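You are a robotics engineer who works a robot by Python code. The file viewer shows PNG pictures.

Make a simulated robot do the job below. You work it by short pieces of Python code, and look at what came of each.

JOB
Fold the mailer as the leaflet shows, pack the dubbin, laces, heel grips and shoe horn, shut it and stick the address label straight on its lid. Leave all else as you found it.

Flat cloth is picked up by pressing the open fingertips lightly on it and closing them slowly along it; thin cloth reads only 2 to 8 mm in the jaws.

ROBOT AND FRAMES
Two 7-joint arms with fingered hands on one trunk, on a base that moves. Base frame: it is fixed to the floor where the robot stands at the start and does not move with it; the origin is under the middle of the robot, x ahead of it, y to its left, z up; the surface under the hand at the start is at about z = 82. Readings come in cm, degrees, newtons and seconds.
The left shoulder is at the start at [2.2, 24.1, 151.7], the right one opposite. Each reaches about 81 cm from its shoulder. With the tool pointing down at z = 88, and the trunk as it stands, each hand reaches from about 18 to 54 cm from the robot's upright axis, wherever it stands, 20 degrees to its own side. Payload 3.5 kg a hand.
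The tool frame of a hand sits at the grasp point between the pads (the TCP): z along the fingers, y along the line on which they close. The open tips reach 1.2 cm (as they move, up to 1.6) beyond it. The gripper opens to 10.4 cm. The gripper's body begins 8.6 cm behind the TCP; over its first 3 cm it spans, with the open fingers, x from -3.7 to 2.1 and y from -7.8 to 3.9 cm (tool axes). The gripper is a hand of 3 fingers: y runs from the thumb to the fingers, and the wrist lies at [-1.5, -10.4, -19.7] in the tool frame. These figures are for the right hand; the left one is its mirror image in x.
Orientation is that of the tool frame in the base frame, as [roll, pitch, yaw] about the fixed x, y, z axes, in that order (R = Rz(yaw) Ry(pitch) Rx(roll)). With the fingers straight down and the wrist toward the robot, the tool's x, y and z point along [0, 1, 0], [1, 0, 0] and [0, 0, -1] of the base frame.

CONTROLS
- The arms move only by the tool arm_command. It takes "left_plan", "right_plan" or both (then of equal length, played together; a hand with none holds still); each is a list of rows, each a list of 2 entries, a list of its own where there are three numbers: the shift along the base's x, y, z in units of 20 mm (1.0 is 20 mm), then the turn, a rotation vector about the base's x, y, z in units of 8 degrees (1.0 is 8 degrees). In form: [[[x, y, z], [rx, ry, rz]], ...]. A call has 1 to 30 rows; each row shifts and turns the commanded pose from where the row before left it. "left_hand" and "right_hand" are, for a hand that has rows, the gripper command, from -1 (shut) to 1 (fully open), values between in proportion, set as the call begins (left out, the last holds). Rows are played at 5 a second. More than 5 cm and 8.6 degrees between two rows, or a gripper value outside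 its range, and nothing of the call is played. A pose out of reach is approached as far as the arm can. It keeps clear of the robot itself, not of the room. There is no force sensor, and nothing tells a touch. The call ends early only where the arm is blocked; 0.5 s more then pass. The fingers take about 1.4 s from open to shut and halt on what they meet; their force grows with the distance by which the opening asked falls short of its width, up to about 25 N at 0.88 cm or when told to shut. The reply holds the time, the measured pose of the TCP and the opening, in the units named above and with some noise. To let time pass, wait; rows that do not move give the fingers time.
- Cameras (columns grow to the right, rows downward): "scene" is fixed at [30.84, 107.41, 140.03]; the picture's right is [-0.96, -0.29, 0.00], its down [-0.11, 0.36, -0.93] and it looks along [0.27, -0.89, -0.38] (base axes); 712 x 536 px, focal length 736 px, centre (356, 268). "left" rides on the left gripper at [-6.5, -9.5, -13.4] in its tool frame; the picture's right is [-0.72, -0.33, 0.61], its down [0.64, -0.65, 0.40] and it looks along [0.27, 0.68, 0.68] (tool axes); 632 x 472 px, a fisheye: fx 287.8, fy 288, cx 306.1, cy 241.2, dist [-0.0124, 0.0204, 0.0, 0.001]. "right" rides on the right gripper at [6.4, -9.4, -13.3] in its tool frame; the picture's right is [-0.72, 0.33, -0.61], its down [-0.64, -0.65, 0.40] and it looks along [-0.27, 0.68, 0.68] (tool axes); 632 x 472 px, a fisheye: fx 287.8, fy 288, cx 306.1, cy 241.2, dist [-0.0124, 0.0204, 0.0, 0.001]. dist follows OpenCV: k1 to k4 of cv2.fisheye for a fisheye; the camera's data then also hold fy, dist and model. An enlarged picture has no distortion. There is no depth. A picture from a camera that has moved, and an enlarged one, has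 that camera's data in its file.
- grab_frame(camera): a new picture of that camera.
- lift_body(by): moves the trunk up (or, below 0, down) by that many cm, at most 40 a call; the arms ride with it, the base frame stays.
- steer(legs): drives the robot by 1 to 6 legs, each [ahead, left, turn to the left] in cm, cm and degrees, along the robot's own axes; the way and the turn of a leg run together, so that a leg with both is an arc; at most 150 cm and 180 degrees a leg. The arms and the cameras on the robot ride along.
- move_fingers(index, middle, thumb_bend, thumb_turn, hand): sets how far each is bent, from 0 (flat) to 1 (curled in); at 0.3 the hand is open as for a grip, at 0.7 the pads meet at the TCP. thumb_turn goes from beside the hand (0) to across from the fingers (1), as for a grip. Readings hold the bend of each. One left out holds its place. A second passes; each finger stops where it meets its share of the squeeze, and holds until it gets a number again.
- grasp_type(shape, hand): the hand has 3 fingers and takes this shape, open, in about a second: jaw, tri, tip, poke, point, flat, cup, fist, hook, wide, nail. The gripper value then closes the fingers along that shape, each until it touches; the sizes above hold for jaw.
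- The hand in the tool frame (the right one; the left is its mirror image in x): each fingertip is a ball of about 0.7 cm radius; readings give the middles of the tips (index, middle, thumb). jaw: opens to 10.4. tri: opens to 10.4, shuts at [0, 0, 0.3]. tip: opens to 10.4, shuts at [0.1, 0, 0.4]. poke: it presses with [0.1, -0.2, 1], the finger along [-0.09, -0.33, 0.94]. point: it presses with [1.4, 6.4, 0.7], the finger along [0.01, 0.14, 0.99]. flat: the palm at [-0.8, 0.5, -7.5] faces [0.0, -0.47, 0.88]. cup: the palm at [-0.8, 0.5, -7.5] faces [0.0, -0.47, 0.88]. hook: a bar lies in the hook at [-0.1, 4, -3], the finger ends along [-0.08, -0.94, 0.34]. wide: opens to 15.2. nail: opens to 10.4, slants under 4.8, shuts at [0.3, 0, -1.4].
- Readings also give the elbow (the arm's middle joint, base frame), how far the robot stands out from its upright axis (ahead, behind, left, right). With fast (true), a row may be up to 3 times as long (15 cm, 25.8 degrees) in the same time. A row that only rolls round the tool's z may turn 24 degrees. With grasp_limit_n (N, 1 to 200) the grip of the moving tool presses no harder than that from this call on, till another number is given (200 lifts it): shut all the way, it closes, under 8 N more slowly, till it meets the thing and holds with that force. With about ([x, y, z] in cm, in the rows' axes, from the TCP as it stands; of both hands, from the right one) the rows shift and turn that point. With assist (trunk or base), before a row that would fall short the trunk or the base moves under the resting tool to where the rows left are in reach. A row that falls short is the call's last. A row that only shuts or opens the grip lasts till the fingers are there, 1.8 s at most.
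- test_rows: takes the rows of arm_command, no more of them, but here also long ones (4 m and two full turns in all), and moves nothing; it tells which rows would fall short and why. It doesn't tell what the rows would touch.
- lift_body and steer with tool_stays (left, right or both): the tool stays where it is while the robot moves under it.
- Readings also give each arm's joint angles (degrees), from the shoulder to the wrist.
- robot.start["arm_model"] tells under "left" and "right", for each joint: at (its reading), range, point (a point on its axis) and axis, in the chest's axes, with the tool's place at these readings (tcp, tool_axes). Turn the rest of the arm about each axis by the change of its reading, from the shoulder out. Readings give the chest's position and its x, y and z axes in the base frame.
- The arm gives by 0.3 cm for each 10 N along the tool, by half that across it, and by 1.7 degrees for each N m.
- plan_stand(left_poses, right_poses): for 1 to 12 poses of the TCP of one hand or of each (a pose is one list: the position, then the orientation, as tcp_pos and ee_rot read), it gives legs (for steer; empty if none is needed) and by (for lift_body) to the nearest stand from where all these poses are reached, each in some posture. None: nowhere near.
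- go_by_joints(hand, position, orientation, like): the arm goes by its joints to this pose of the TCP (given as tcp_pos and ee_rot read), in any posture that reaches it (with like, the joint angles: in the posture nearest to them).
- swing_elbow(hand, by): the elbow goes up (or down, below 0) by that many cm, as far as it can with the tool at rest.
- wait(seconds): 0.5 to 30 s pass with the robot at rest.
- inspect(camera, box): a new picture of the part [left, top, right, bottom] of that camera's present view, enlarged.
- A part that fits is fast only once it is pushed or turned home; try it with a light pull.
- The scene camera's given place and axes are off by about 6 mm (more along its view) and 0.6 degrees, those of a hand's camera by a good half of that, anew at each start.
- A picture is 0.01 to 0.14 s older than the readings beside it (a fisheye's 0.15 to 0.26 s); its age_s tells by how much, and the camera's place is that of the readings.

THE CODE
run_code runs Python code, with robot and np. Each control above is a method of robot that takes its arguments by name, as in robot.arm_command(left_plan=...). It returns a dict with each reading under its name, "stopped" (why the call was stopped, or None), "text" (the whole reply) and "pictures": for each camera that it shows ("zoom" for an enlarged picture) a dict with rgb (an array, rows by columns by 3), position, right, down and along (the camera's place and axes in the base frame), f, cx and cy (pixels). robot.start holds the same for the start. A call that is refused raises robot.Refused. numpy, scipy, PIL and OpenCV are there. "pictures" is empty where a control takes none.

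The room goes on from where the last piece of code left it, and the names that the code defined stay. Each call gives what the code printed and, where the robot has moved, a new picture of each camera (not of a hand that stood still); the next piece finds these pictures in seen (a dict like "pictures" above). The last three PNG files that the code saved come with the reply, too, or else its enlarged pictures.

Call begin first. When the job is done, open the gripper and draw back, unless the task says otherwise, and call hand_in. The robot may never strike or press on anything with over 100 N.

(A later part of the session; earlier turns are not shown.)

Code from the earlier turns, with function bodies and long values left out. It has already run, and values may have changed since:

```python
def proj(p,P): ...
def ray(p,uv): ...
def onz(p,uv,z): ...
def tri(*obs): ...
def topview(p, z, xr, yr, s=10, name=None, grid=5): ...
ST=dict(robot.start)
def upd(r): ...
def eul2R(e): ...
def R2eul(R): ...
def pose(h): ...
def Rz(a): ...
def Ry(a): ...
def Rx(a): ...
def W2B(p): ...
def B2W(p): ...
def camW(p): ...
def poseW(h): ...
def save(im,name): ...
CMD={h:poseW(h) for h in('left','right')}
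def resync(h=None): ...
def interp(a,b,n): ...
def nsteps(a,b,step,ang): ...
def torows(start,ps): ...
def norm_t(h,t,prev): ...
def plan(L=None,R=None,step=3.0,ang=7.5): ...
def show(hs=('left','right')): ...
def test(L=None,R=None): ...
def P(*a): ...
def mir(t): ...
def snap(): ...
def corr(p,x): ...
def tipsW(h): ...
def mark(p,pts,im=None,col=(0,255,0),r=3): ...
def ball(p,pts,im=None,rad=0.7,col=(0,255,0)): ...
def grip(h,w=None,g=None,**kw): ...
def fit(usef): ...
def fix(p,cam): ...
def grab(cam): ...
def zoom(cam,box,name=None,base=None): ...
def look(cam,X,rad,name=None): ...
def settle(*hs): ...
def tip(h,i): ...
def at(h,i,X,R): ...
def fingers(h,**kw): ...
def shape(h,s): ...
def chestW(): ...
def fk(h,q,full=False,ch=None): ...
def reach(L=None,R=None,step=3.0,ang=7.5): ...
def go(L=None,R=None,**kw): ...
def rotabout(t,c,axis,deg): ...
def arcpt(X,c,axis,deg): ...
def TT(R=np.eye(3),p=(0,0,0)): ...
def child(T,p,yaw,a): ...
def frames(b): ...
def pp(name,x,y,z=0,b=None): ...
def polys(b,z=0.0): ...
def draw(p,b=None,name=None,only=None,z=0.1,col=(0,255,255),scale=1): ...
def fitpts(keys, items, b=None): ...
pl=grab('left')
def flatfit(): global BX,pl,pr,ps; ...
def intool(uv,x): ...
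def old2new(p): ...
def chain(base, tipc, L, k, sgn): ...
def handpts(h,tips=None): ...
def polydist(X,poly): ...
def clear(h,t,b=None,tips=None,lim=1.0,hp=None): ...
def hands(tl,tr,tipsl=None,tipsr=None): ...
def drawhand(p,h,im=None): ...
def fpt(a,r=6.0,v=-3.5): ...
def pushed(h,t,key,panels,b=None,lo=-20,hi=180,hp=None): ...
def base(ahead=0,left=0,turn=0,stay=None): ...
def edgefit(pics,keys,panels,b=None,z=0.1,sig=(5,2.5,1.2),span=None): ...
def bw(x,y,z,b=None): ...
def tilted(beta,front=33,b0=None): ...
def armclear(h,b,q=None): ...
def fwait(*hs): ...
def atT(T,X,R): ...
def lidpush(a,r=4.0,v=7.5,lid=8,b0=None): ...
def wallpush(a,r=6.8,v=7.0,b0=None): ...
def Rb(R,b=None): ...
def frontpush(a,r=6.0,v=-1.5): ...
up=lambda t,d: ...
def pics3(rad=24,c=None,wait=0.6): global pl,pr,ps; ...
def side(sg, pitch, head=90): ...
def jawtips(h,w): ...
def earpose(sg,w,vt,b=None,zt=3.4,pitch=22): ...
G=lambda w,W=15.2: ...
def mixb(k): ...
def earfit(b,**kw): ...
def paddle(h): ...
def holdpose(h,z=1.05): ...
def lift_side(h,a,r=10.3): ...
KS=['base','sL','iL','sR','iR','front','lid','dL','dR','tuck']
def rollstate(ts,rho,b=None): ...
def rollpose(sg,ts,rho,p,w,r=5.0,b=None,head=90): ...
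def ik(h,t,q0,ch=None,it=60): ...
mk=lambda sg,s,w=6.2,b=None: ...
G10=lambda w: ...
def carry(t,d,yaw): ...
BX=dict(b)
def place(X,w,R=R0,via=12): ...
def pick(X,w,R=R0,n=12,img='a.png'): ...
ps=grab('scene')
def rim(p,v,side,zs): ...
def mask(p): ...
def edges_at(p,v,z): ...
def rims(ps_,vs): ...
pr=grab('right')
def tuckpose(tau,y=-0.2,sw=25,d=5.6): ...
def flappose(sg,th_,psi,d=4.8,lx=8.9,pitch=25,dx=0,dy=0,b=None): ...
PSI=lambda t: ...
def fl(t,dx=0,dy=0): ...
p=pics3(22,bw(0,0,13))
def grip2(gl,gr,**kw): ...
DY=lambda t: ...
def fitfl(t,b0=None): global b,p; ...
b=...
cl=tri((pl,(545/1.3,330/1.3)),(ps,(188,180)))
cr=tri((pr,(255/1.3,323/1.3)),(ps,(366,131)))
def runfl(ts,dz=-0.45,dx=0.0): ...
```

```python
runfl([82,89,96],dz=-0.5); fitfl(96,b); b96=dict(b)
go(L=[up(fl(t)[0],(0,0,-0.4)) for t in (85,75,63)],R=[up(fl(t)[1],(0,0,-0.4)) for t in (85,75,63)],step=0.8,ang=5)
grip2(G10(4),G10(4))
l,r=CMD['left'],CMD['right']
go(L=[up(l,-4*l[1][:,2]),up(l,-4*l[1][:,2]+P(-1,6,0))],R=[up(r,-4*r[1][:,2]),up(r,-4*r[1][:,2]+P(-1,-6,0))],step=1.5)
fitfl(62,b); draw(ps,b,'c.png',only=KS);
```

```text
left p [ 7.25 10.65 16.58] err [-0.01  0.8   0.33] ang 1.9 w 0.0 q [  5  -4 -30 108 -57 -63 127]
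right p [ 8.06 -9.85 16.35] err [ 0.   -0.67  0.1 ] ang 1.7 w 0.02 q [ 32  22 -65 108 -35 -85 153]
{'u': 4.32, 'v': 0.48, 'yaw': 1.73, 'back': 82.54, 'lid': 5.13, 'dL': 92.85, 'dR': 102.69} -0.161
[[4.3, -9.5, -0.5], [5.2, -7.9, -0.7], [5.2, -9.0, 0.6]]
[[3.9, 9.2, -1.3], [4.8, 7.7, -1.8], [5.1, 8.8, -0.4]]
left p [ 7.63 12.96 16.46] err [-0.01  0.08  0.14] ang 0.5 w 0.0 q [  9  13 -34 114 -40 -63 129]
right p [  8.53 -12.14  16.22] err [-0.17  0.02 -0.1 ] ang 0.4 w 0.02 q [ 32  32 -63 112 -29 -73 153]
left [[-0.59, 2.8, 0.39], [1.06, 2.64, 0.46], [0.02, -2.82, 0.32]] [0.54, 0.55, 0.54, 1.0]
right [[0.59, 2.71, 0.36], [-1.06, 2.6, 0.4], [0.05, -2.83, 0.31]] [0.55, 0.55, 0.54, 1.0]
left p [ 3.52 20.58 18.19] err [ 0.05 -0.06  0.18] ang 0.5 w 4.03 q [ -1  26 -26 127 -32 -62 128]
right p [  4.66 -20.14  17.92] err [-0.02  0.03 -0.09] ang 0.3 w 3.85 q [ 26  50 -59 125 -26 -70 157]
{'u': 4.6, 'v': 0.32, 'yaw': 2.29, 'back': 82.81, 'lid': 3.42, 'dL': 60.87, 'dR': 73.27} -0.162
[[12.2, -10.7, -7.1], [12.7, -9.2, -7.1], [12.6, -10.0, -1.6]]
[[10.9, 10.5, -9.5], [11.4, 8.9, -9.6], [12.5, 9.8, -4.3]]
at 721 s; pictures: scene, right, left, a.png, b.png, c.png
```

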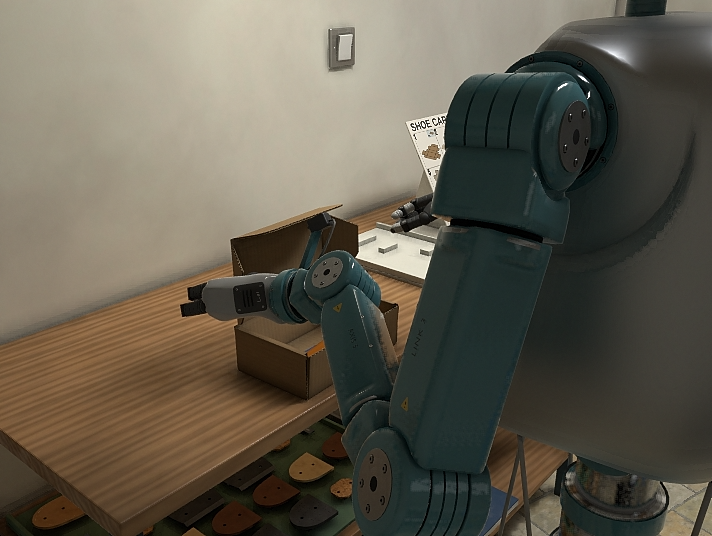

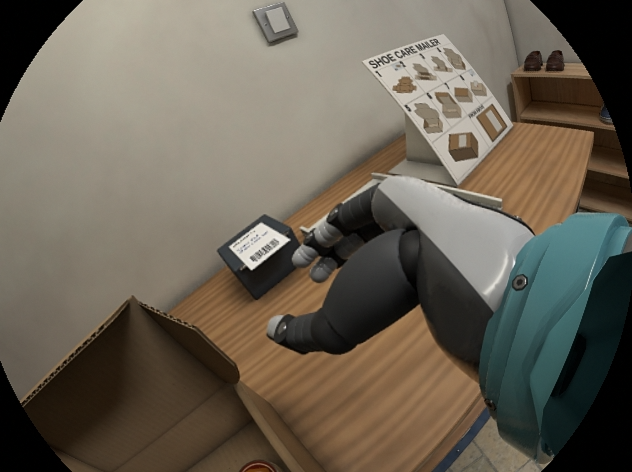

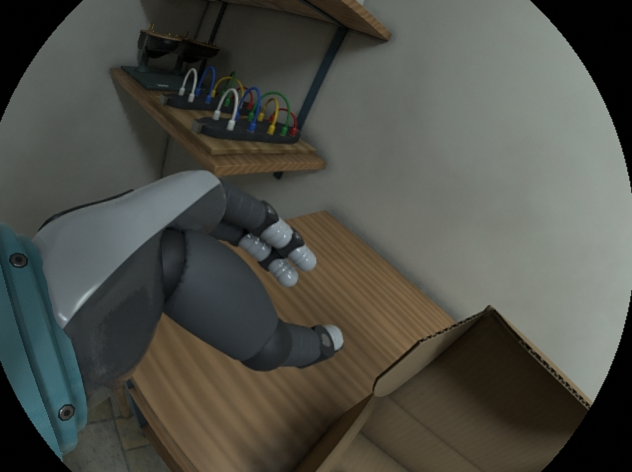

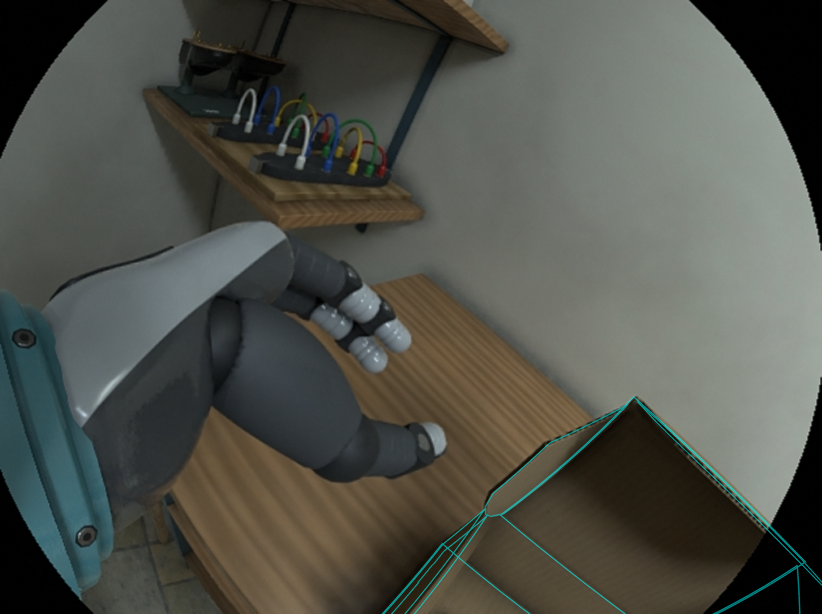

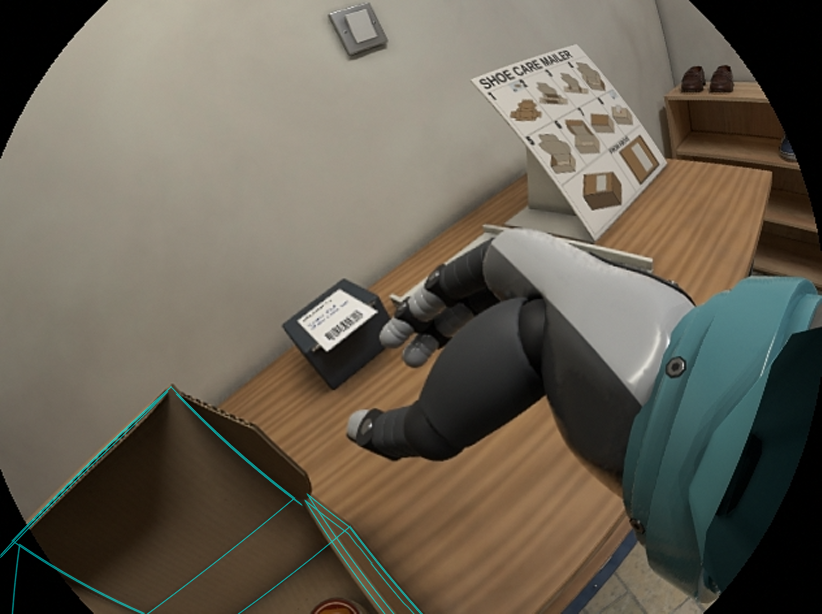

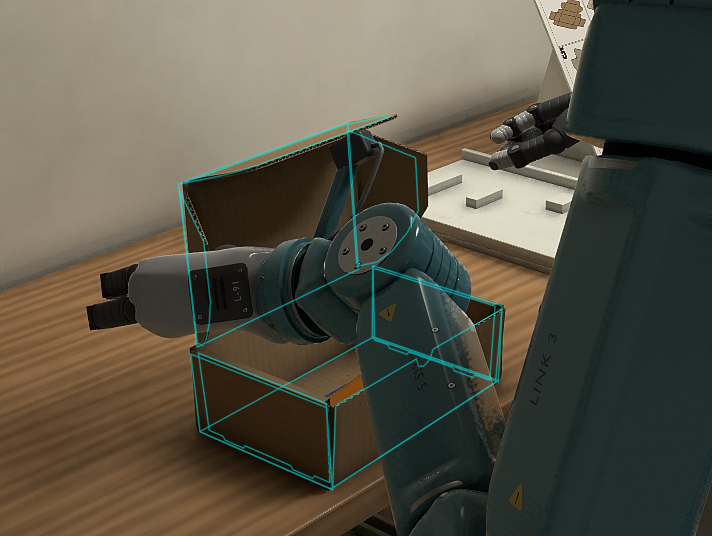

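```python
BX.update(u=4.6,v=0.3,yaw=2.3,back=83.3,lid=3.0,tuck=75,dL=59,dR=58)
def lidstate(A,b=None):
    b=dict(b or BX); A0=b['back']+b['lid']; bk=min(b['back']+max(A-A0,0)/2,90.3); b['back']=bk; b['lid']=A-bk; return b
def corner(sg,th_,A=None,hd=21,p_=35,w=4.0,lx=10.3,d=4.3,ex=0.0,b0=None):
    b=dict(b0 or BX) if A is None else lidstate(A,b0); n='dL' if sg>0 else 'dR'; b['dL']=b['dR']=th_
    F=frames(b)['lid']; L=F[:3,:3]
    s,c=np.sin(np.radians(hd)),np.cos(np.radians(hd)); sp,cp=np.sin(np.radians(p_)),np.cos(np.radians(p_))
    y=P(0,-sg*s,-c); z=cp*P(0,-sg*c,s)+sp*P(-1,0,0); R=L@np.array([np.cross(y,z),y,z]).T
    h='left' if sg>0 else 'right'; T=jawtips(h,w)[2]
    X=pp(n,d,-sg*lx,-0.78,b)+L@P(0,-sg*ex,0)
    return atT(T,X,R),b
for th_,A in ((58,None),(75,None),(94,None),(94,110),(94,130),(94,148)):
    (l,bb),(r,_)=corner(1,th_,A),corner(-1,th_,A)
    F=frames(bb)['lid']; tt=(jawtips('left',4.0)@l[1].T+l[0]-F[:3,3])@F[:3,:3]
    print(th_,A,np.round(tt,1).tolist(),clear('left',l,bb,tips=jawtips('left',4),lim=1.2),clear('right',r,bb,tips=jawtips('right',4),lim=1.2))
seq=[(50,None),(58,None),(75,None),(94,None),(94,100),(94,115),(94,130),(94,148)]
l0=corner(1,50)[0]; r0=corner(-1,50)[0]
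prel=up(l0,(0,4,1)); prer=up(r0,(0,-4,1))
print(reach([up(prel,(-4,4,0)),prel]+[corner(1,*s)[0] for s in seq],[up(prer,(-4,-4,0)),prer]+[corner(-1,*s)[0] for s in seq])[:600])
```

```text
58 None [[10.8, 10.8, -1.7], [9.3, 11.7, -2.0], [10.3, 13.1, 3.2]] {'lid': ('i3', 1.0), 'dL': ('t3', -0.1)} {'lid': ('i3', 1.0), 'dR': ('t3', -0.1)}
75 None [[10.8, 9.8, -1.0], [9.3, 10.6, -1.3], [10.3, 12.1, 4.0]] {'lid': ('i3', 0.1), 'dL': ('t3', -0.1)} {'lid': ('i3', 0.1), 'dR': ('t3', -0.1)}
94 None [[10.8, 8.4, -0.6], [9.3, 9.2, -0.9], [10.3, 10.7, 4.3]] {'lid': ('i3', -0.3), 'dL': ('t3', -0.1)} {'lid': ('i3', -0.3), 'dR': ('t3', -0.1)}
94 110 [[10.8, 8.4, -0.6], [9.3, 9.2, -0.9], [10.3, 10.7, 4.3]] {'lid': ('i3', -0.3), 'dL': ('t3', -0.1)} {'lid': ('i3', -0.3), 'dR': ('t3', -0.1)}
94 130 [[10.8, 8.4, -0.6], [9.3, 9.2, -0.9], [10.3, 10.7, 4.3]] {'lid': ('i3', -0.3), 'dL': ('t3', -0.1)} {'lid': ('i3', -0.3), 'dR': ('t3', -0.1)}
94 148 [[10.8, 8.4, -0.6], [9.3, 9.2, -0.9], [10.3, 10.7, 4.3]] {'lid': ('i3', -0.3), 'eFL': ('t3', 1.1), 'dL': ('t3', -0.1), 'sL': ('t3', 1.0), 'bL': ('t3', 0.8), 'iL': ('t3', 0.8)} {'lid': ('i3', -0.3), 'eFR': ('t3', 1.1), 'dR': ('t3', -0.1), 'sR': ('t3', 0.9), 'bR': ('t3', 0.8), 'iR': ('t3', 0.8)}
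every row is in reach
left fingertips at the last pose, as now bent (base frame): [[69.5, 16.8, 95.7], [71.1, 17.2, 95.2], [68.1, 19.8, 91.2]]
right fingertips at the last pose, as now bent (base frame): [[63.7, 1.3, 95.5], [64.6, -0.1, 95.0], [60.7, -0.2, 91.0]]
at 721 s; pictures: scene
```

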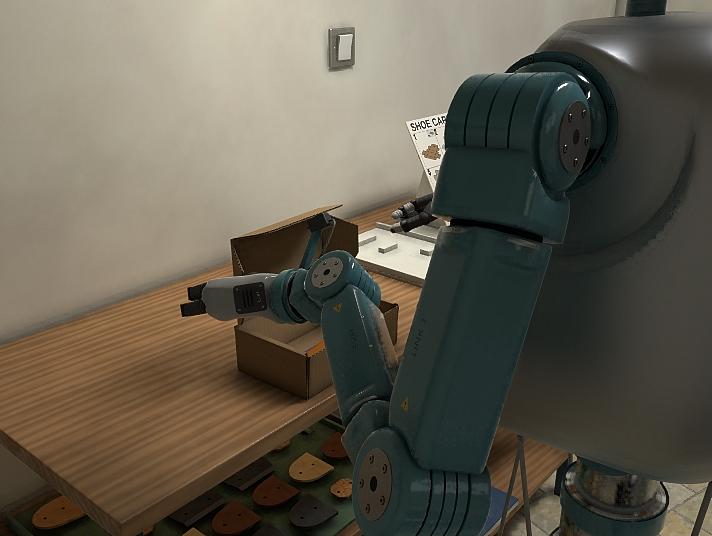

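```python
WW=4.2
def cor(th_,A=None,ex=0.0): return corner(1,th_,A,w=WW,ex=ex)[0],corner(-1,th_,A,w=WW,ex=ex)[0]
l0,r0=cor(50); prel=up(l0,(0,3,0.5)); prer=up(r0,(0,-3,0.5))
go(L=[up(prel,(-4,4,1)),prel],R=[up(prer,(-4,-4,1)),prer],gl=G10(WW+0.1),gr=G10(WW+0.1)); settle('left','right')
p=pics3(22,bw(0,0,13)); b=edgefit(p,['u','v','yaw','back','lid','tuck','dL','dR'],KS)
draw(pl,b,'a.png',only=KS,scale=1.3); draw(pr,b,'b.png',only=KS,scale=1.3); draw(ps,b,'c.png',only=KS);
print(ST['left_fingertips'],ST['right_fingertips'])
```

```text
left p [12.73 16.33 18.58] err [ 0.04 -0.07  0.26] ang 0.3 w 4.28 q [ 53  34 -42  60 108 -61  -1]
right p [ 13.76 -15.23  18.27] err [ 0.04 -0.12 -0.05] ang 0.4 w 4.16 q [  88   29 -126   45   12   53  142]
left p [12.64 16.43 18.31] err [-0.05  0.03 -0.01] ang 0.3 w 4.28 q [ 53  34 -42  59 108 -61  -2]
right p [ 13.72 -15.2   18.31] err [ 0.01 -0.09 -0.01] ang 0.3 w 4.16 q [  89   29 -127   46   12   53  143]
{'u': 4.59, 'v': 0.23, 'yaw': 2.14, 'back': 84.26, 'lid': 2.84, 'tuck': 71.77, 'dL': 60.12, 'dR': 69.93} -0.215
[[-0.59, 2.8, 0.39], [1.11, 2.9, 0.46], [0.01, -2.96, 0.3]] [[0.66, 2.88, 0.46], [-1.15, 2.77, 0.44], [-0.03, -2.93, 0.29]]
at 726 s; pictures: scene, right, left, a.png, b.png, c.png
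```

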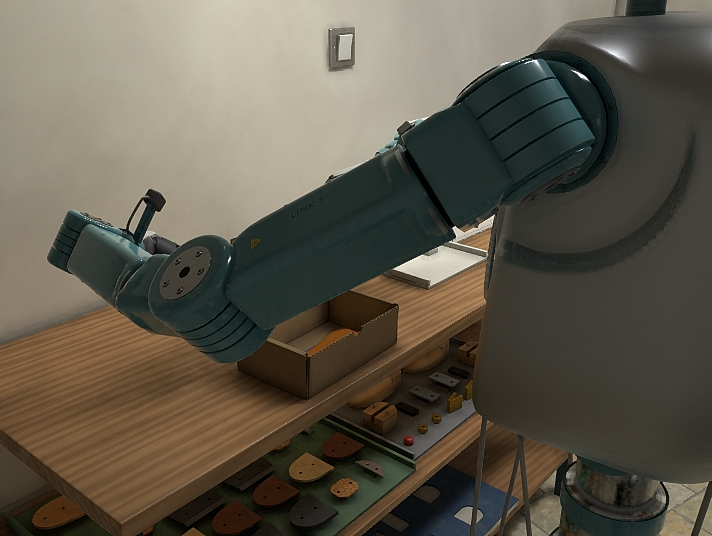

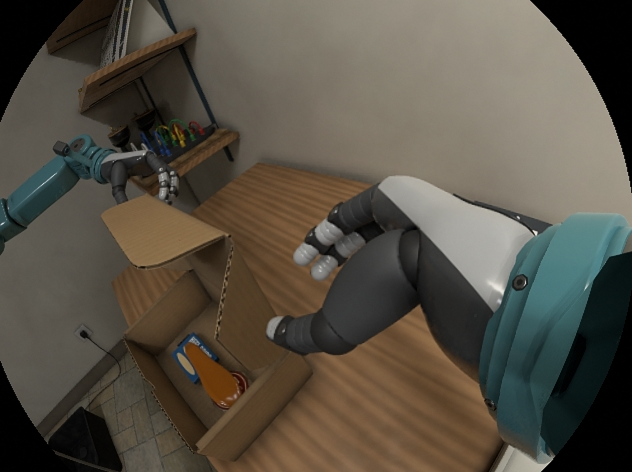

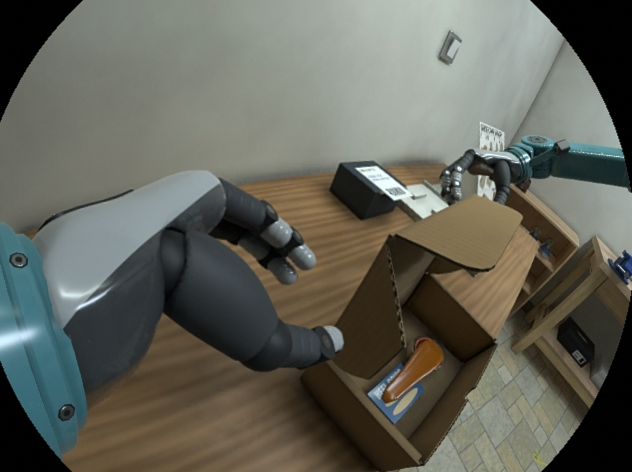

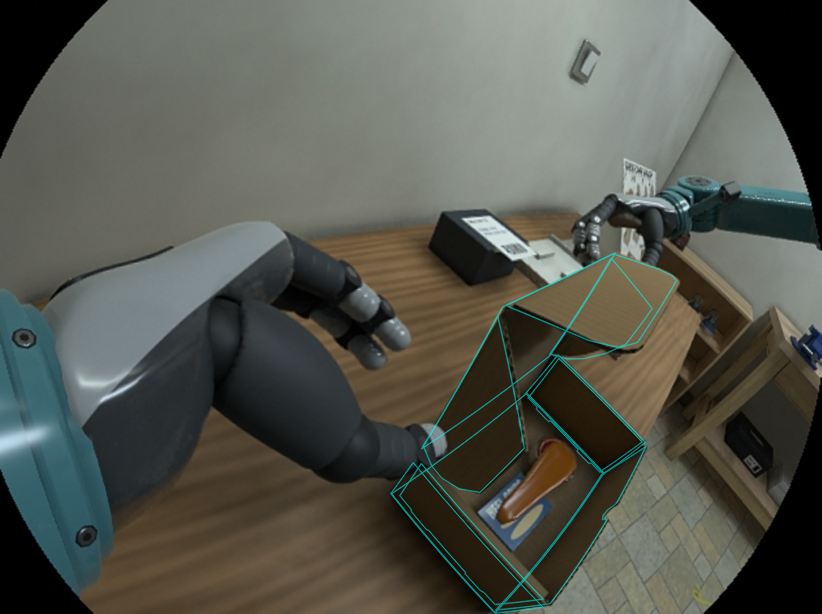

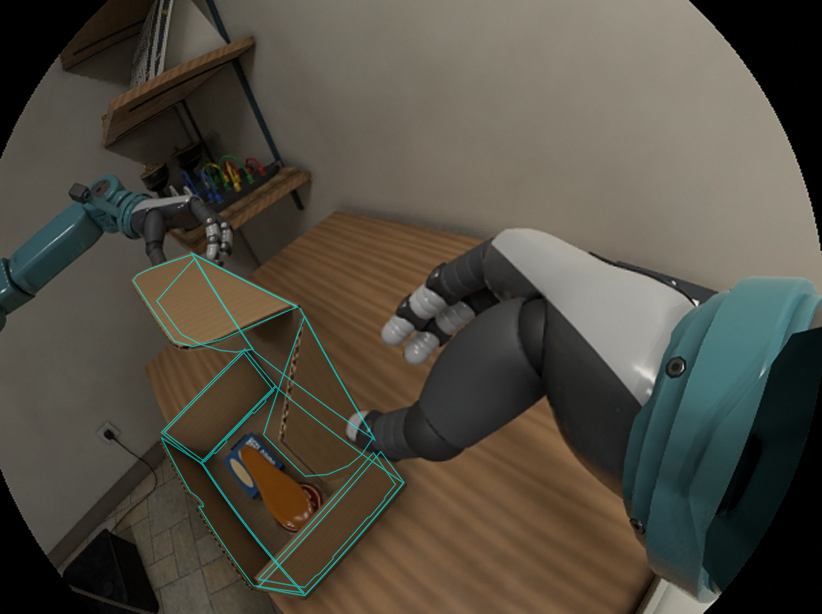

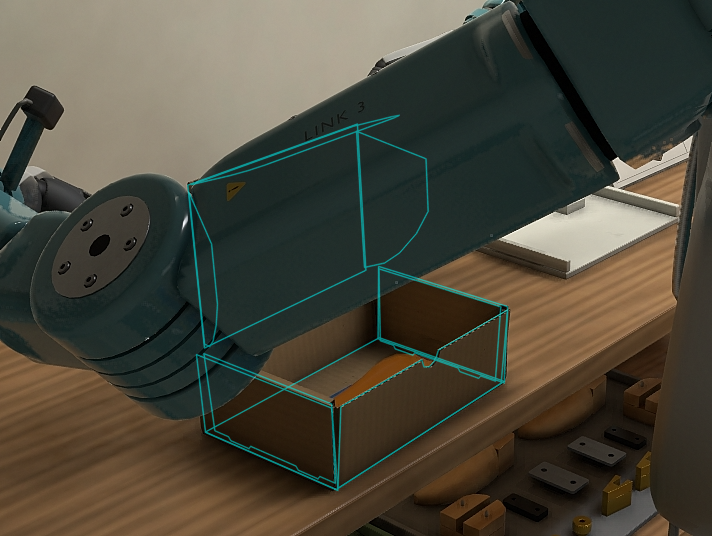

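```python
BX.update(u=4.59,v=0.25,yaw=2.15,back=84.0,lid=3.0,tuck=72,dL=60,dR=60)
S=[(52,None,0),(60,None,0),(70,None,0.1),(80,None,0.22),(94,None,0.35)]
go(L=[cor(*s)[0] for s in S],R=[cor(*s)[1] for s in S],step=0.8)
def fitc(b0,keys=('u','v','yaw','back','lid','dL','dR'),sig=(3,1.5,1.0)):
    global p,b
    p=pics3(20,bw(0,0,11)); b=edgefit(p,list(keys),KS,b=b0,sig=sig)
    F=frames(b)['lid']
    for h in('left','right'): print(np.round((tipsW(h)-F[:3,3])@F[:3,:3],1).tolist())
    draw(pl,b,'a.png',only=KS,scale=1.3); draw(pr,b,'b.png',only=KS,scale=1.3); draw(ps,b,'c.png',only=KS)
fitc(dict(BX,dL=93,dR=93))
```

```text
left p [10.99 10.16 17.94] err [-0.09  0.12  0.02] ang 0.3 w 4.31 q [ 50  32 -46  70 103 -52   7]
right p [11.82 -8.88 17.87] err [ 0.03  0.14 -0.05] ang 0.4 w 4.35 q [  90   29 -125   60   12   39  141]
{'u': 4.0, 'v': 0.37, 'yaw': 1.65, 'back': 89.97, 'lid': -6.29, 'dL': 98.63, 'dR': 98.23} -0.166
[[10.9, 8.0, -1.3], [9.4, 8.8, -1.8], [10.1, 10.4, 3.9]]
[[10.8, -7.7, -1.6], [9.4, -8.7, -2.0], [10.0, -10.4, 3.6]]
at 729 s; pictures: scene, right, left, a.png, b.png, c.png
```

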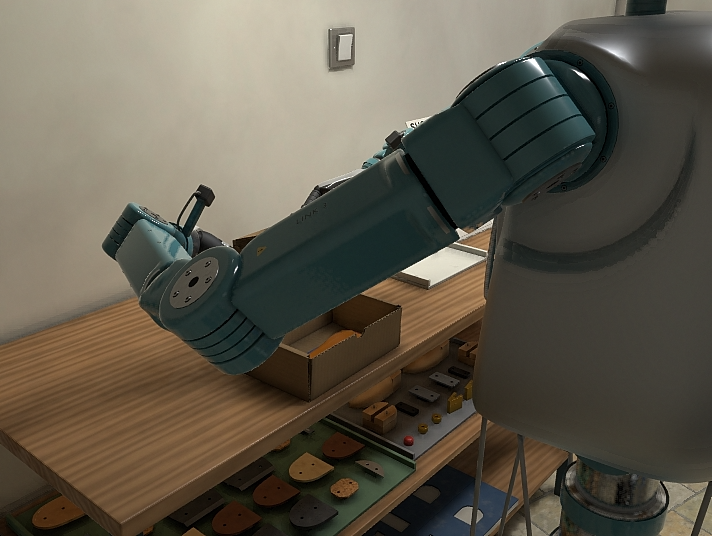

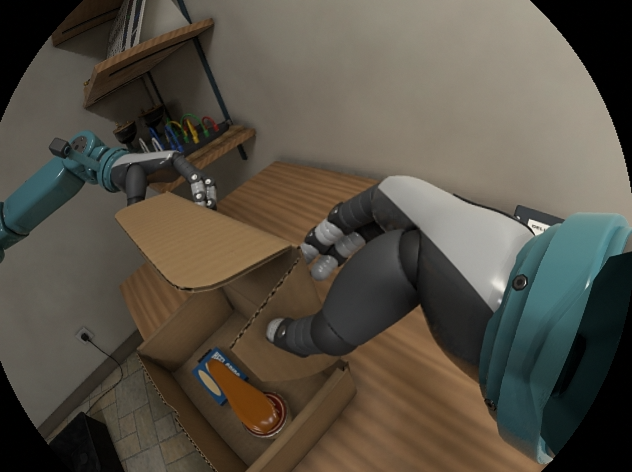

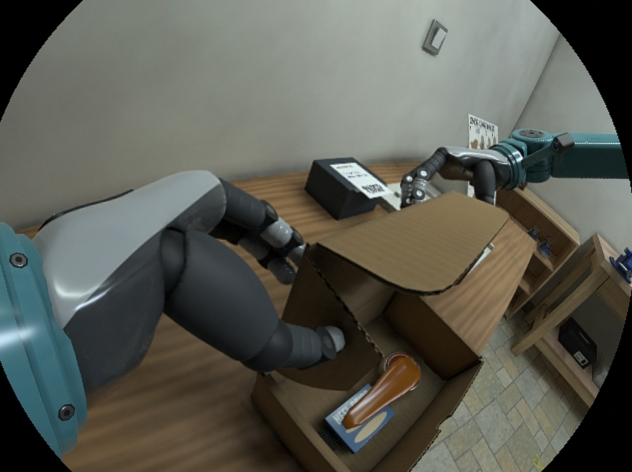

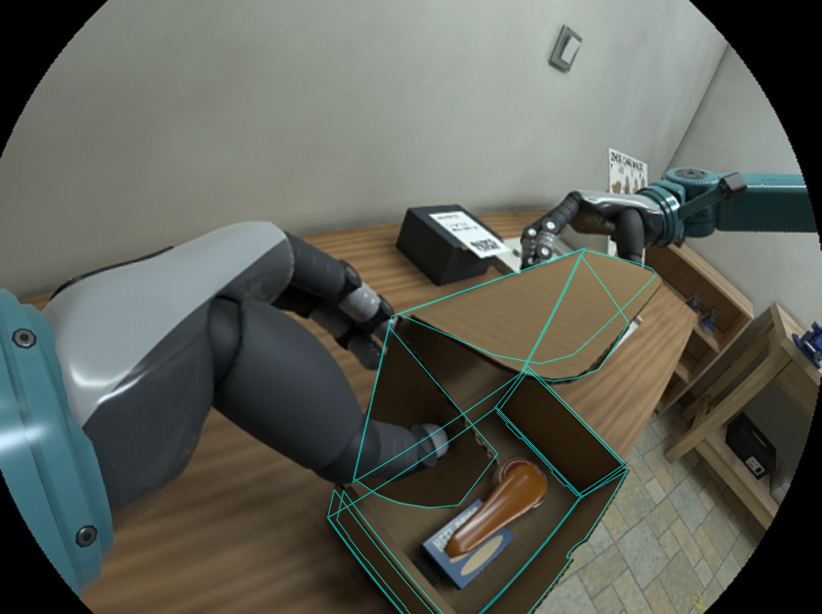

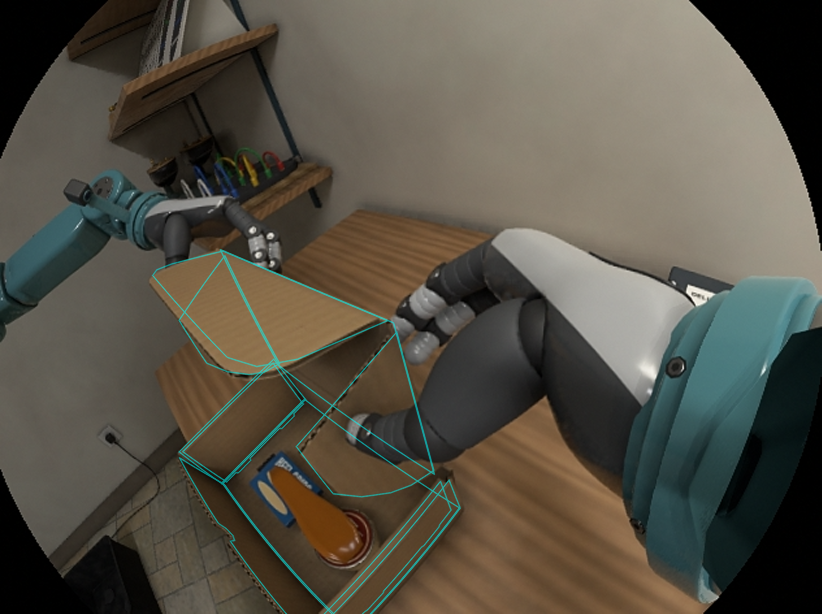

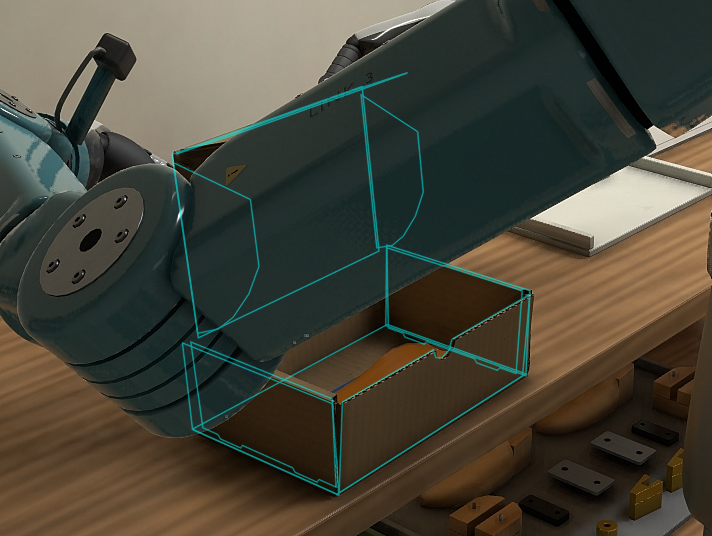

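```python
for h in ('left','right'): fingers(h,index=0.59,middle=0.615)
fwait('left','right')
fitc(dict(b,back=86,lid=0,tuck=72),keys=('u','v','yaw','back','lid','tuck','dL','dR'))
```

```text
left [[-0.6, 2.24, 0.41], [1.09, 1.86, 0.36], [0.0, -3.02, 0.25]] [0.59, 0.61, 0.53, 1.0]
right [[0.65, 2.22, 0.42], [-1.06, 1.93, 0.36], [-0.02, -2.89, 0.34]] [0.59, 0.61, 0.54, 1.0]
left [[-0.6, 2.24, 0.41], [1.09, 1.86, 0.36], [0.0, -3.02, 0.25]] [0.59, 0.61, 0.53, 1.0]
right [[0.65, 2.22, 0.42], [-1.06, 1.93, 0.36], [-0.02, -2.89, 0.34]] [0.59, 0.61, 0.54, 1.0]
{'u': 3.95, 'v': 0.39, 'yaw': 1.62, 'back': 88.23, 'lid': -4.13, 'tuck': 69.14, 'dL': 97.53, 'dR': 98.8} -0.171
[[10.8, 8.1, -0.7], [9.5, 9.2, -0.8], [10.2, 10.4, 4.0]]
[[10.8, -8.0, -0.9], [9.4, -9.1, -1.1], [10.1, -10.3, 3.6]]
at 733 s; pictures: scene, right, left, a.png, b.png, c.png
```

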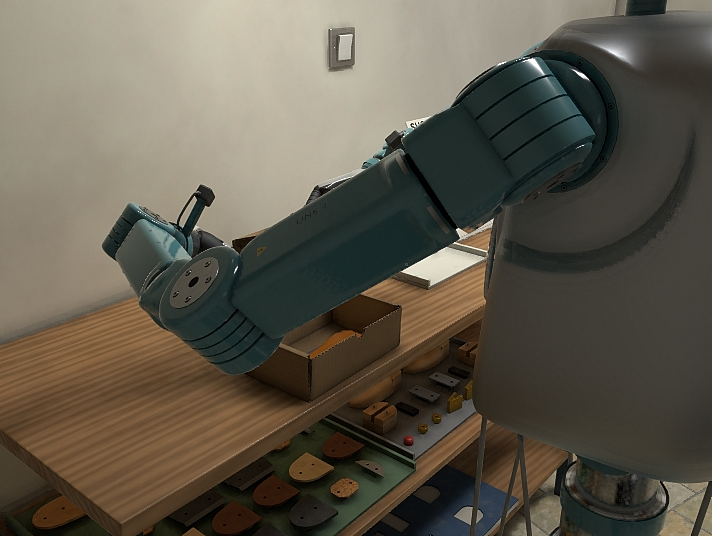

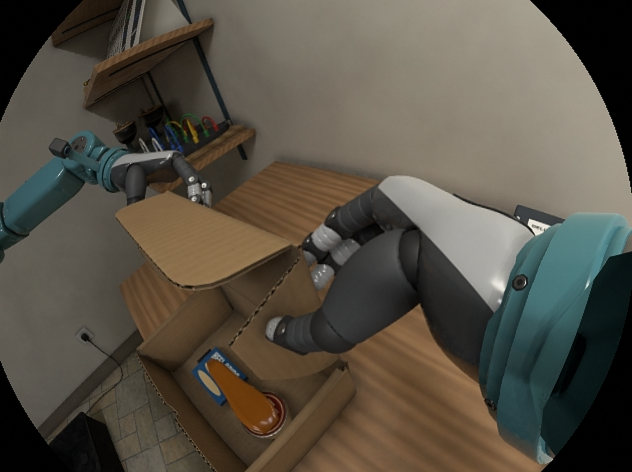

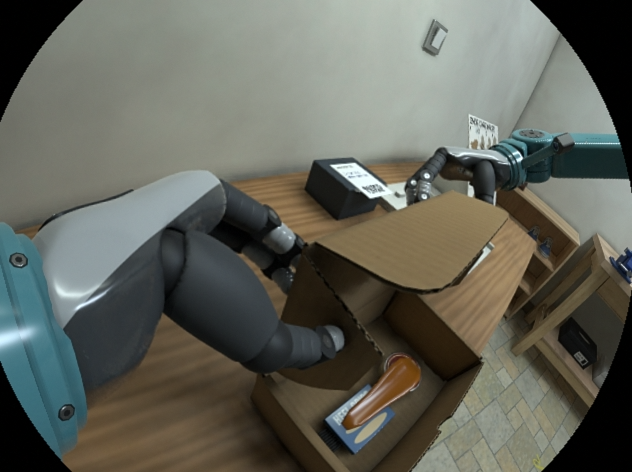

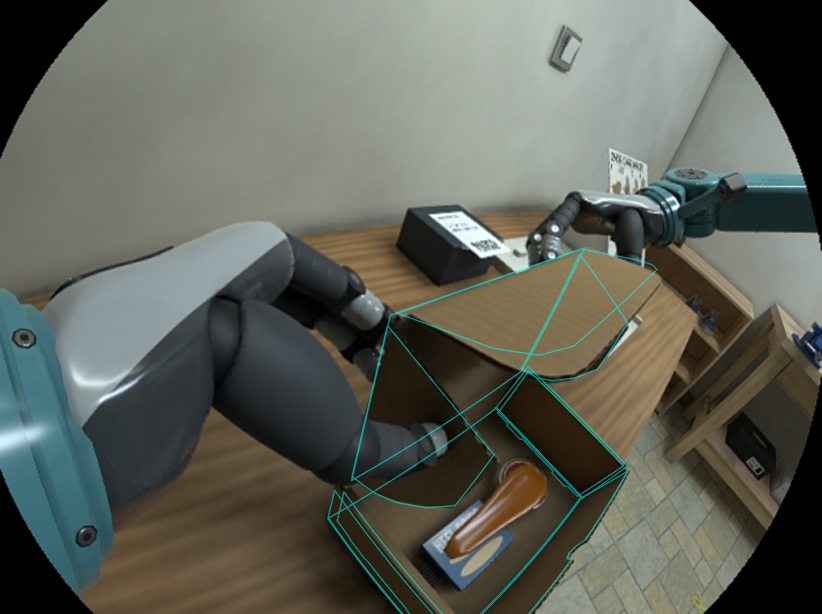

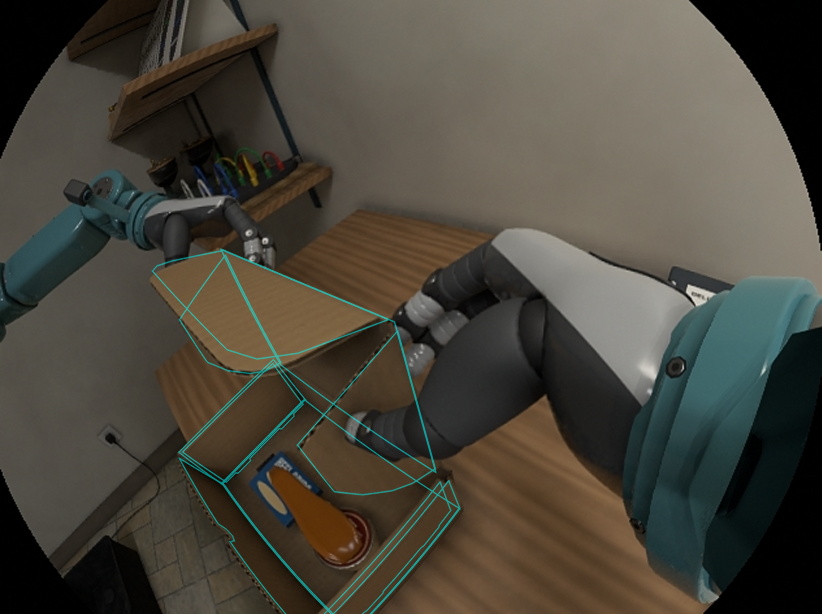

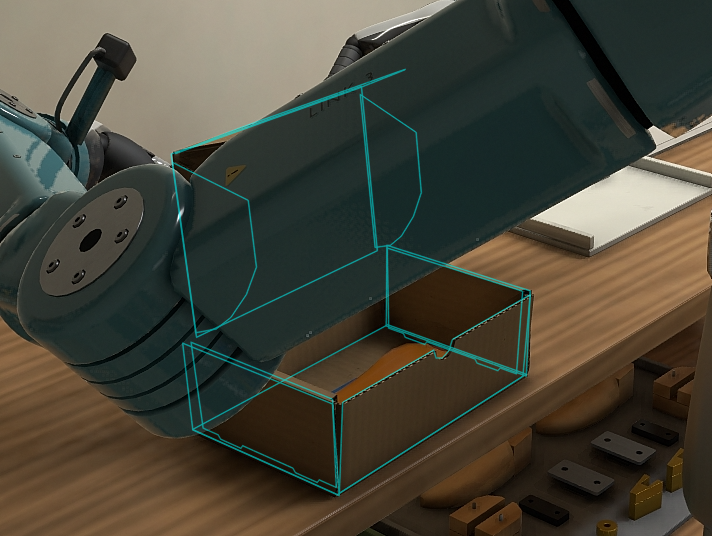

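```python
b0=dict(b); F0=frames(b0)['lid']
def rel(t,F): return (F[:3,:3].T@(t[0]-F[:3,3]),F[:3,:3].T@t[1])
def unrel(t,F): return (F[:3,:3]@t[0]+F[:3,3],F[:3,:3]@t[1])
RL,RR=rel(CMD['left'],F0),rel(CMD['right'],F0)
def swingb(A): return dict(b0,back=np.interp(A,[84,95],[88.2,90.3]),lid=A-np.interp(A,[84,95],[88.2,90.3]))
def swing(A):
    F=frames(swingb(A))['lid']; o=P(np.interp(A,[84,120],[0,0.4]),0,np.interp(A,[84,100],[0,-0.15]))
    return up(unrel(RL,F),o),up(unrel(RR,F),o)
As=[88,92,97,102,107,112,117]
go(L=[swing(a)[0] for a in As],R=[swing(a)[1] for a in As],step=1.0,ang=5)
fitc(dict(swingb(116),tuck=73,u=b0['u']+0.3),keys=('u','v','yaw','pitch','back','lid','dL','dR'))
```

```text
left p [ 5.44 10.08 16.15] err [-0.04  0.22  0.06] ang 0.2 w 3.59 q [ 26  38 -35  94 102 -30 -23]
right p [ 6.02 -9.05 16.2 ] err [-0.15  0.14  0.01] ang 0.2 w 3.6 q [ 65  48 -92  89  10  18  93]
{'u': 4.03, 'v': 0.35, 'yaw': 0.64, 'pitch': -2.92, 'back': 90.14, 'lid': 21.76, 'dL': 100.53, 'dR': 96.39} -0.169
[[10.2, 8.3, -0.4], [8.9, 9.4, -0.7], [9.5, 10.5, 4.1]]
[[10.1, -8.0, -0.8], [8.8, -9.0, -1.1], [9.3, -10.4, 3.8]]
at 735 s; pictures: scene, right, left, a.png, b.png, c.png
```

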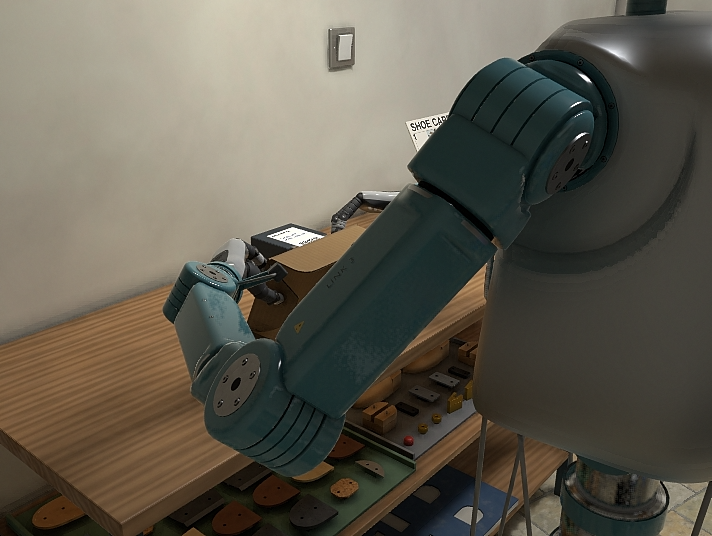

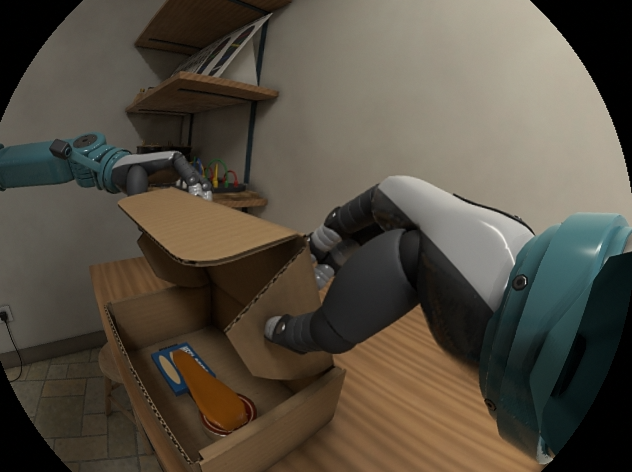

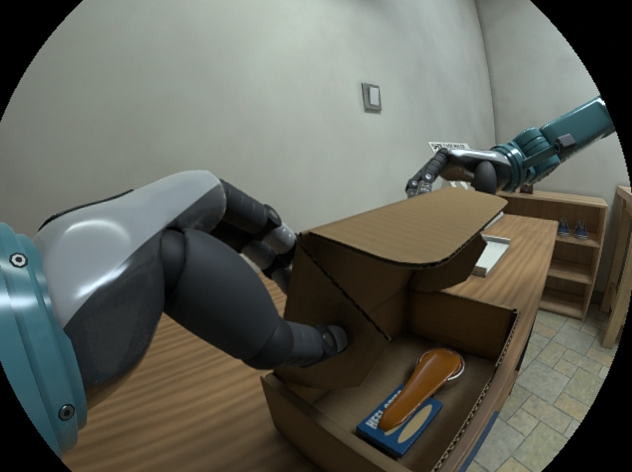

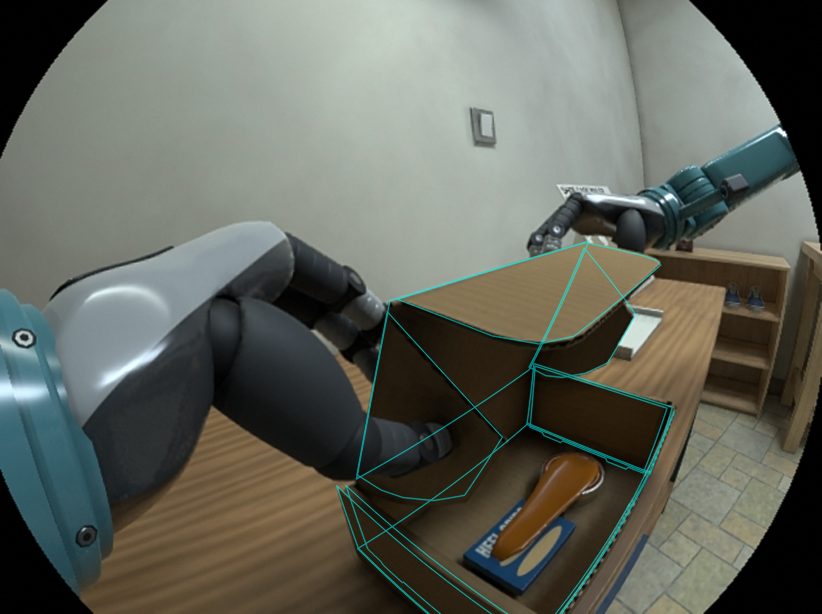

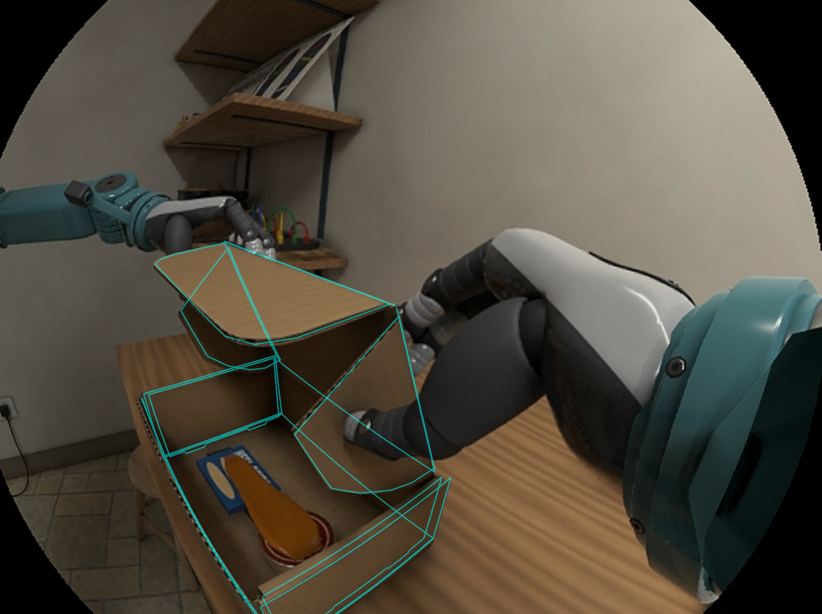

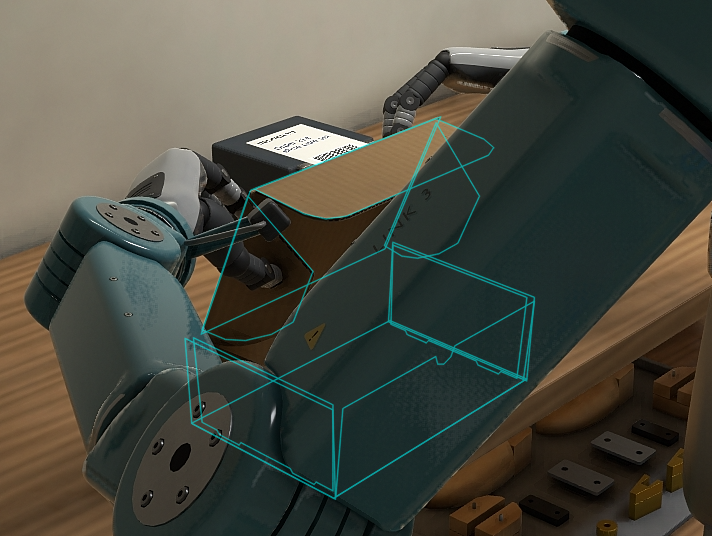

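```python
b=edgefit(p,['u','v','z','yaw','pitch','back','lid','dL','dR'],KS,b=dict(b,z=0.5),sig=(2,1.2,0.9))
F=frames(b)
for h in('left','right'): print(np.round((tipsW(h)-F['lid'][:3,3])@F['lid'][:3,:3],1).tolist())
print([np.round(pp('base',x,y,0,b),2).tolist() for x in(-7.17,7.17) for y in (11,-11)], F['lid'][:3,3])
draw(pl,b,'a.png',only=KS,scale=1.5); draw(pr,b,'b.png',only=KS,scale=1.5); print(B2W(ST['left_elbow']),B2W(ST['right_elbow']))
```

```text
{'u': 4.02, 'v': 0.34, 'z': 0.19, 'yaw': 0.62, 'pitch': -2.73, 'back': 90.26, 'lid': 21.77, 'dL': 101.1, 'dR': 96.54} -0.156
[[10.2, 8.4, -0.4], [8.9, 9.4, -0.7], [9.5, 10.5, 4.1]]
[[10.1, -8.0, -0.8], [8.8, -9.0, -1.1], [9.3, -10.4, 3.8]]
[[-3.26, 11.26, -0.15], [-3.02, -10.74, -0.15], [11.06, 11.42, 0.53], [11.3, -10.58, 0.53]] [10.8   0.41  7.77]
[-28.66  41.44  24.23] [-21.17 -44.79  35.59]
at 735 s; pictures: a.png, b.png
```

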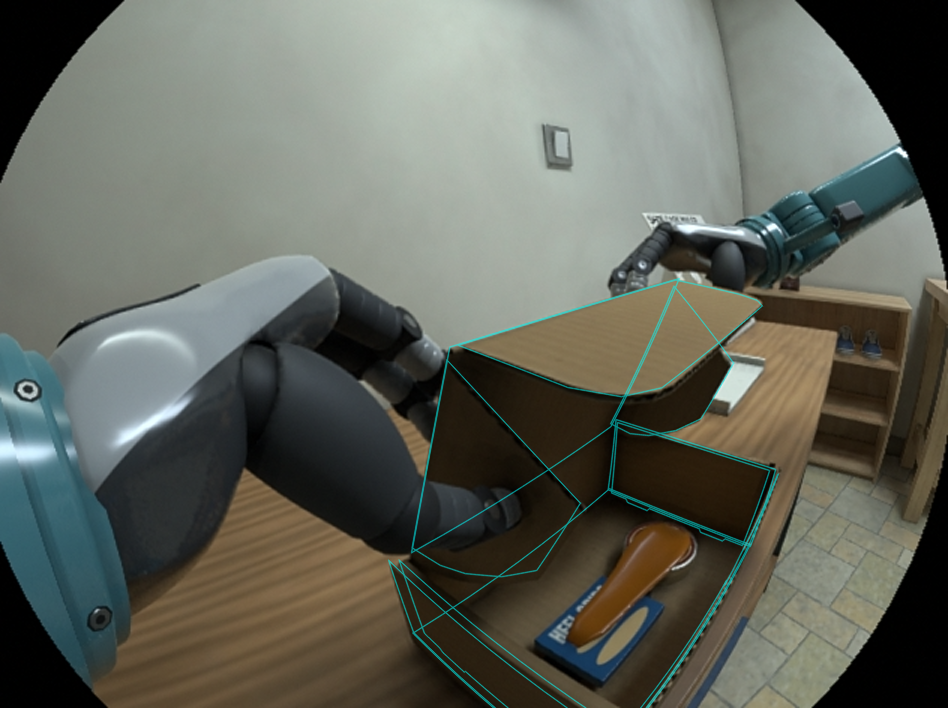

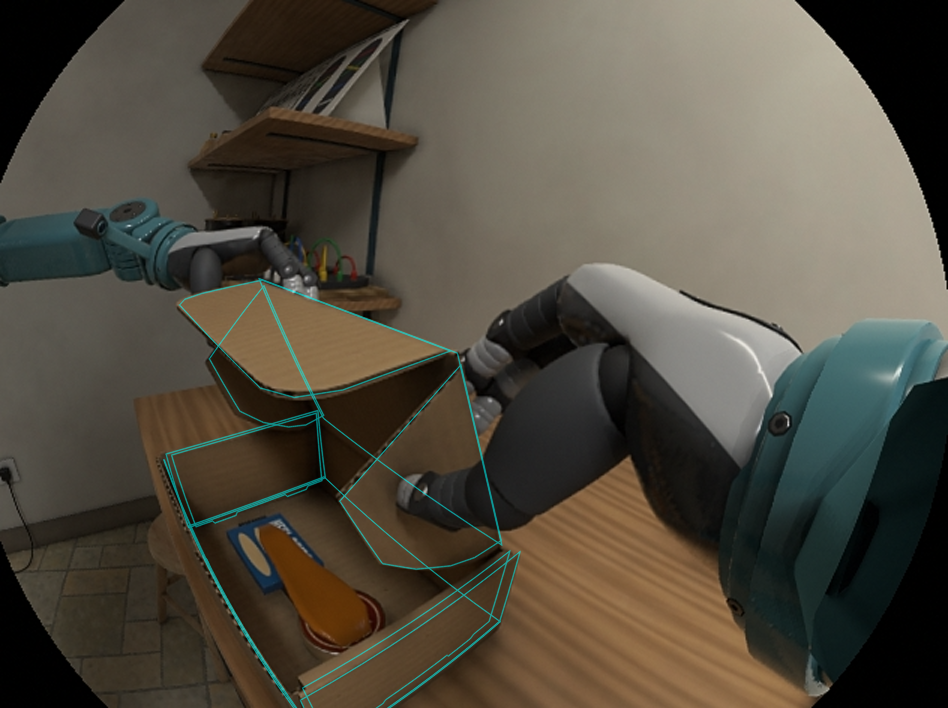

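```python
def swing2(A):
    l,r=swing(A); o=P(0,0,np.interp(A,[117,124],[0,-0.4])); return up(l,o),up(r,o)
As=[121,125,130,135]
go(L=[swing2(a)[0] for a in As],R=[swing2(a)[1] for a in As],step=1.0,ang=5)
fitc(dict(b,z=0.18,pitch=-1,back=90.2,lid=44),keys=('u','v','yaw','pitch','back','lid','dL','dR'))
```

```text
left p [ 3.01  9.92 13.46] err [-0.06  0.13 -0.04] ang 0.1 w 3.56 q [ 11  29 -21  94 114 -33 -61]
right p [ 3.72 -9.2  13.54] err [-0.    0.05 -0.1 ] ang 0.2 w 3.65 q [ 41  48 -70  90   8  22  66]
{'u': 3.45, 'v': 0.5, 'yaw': 1.58, 'pitch': -0.23, 'back': 91.59, 'lid': 41.77, 'dL': 100.04, 'dR': 97.39} -0.202
[[9.6, 8.0, -0.7], [8.3, 9.1, -0.9], [9.0, 10.1, 3.8]]
[[9.6, -8.1, -0.9], [8.2, -9.3, -1.2], [8.8, -10.6, 3.7]]
at 737 s; pictures: scene, right, left, a.png, b.png, c.png
```

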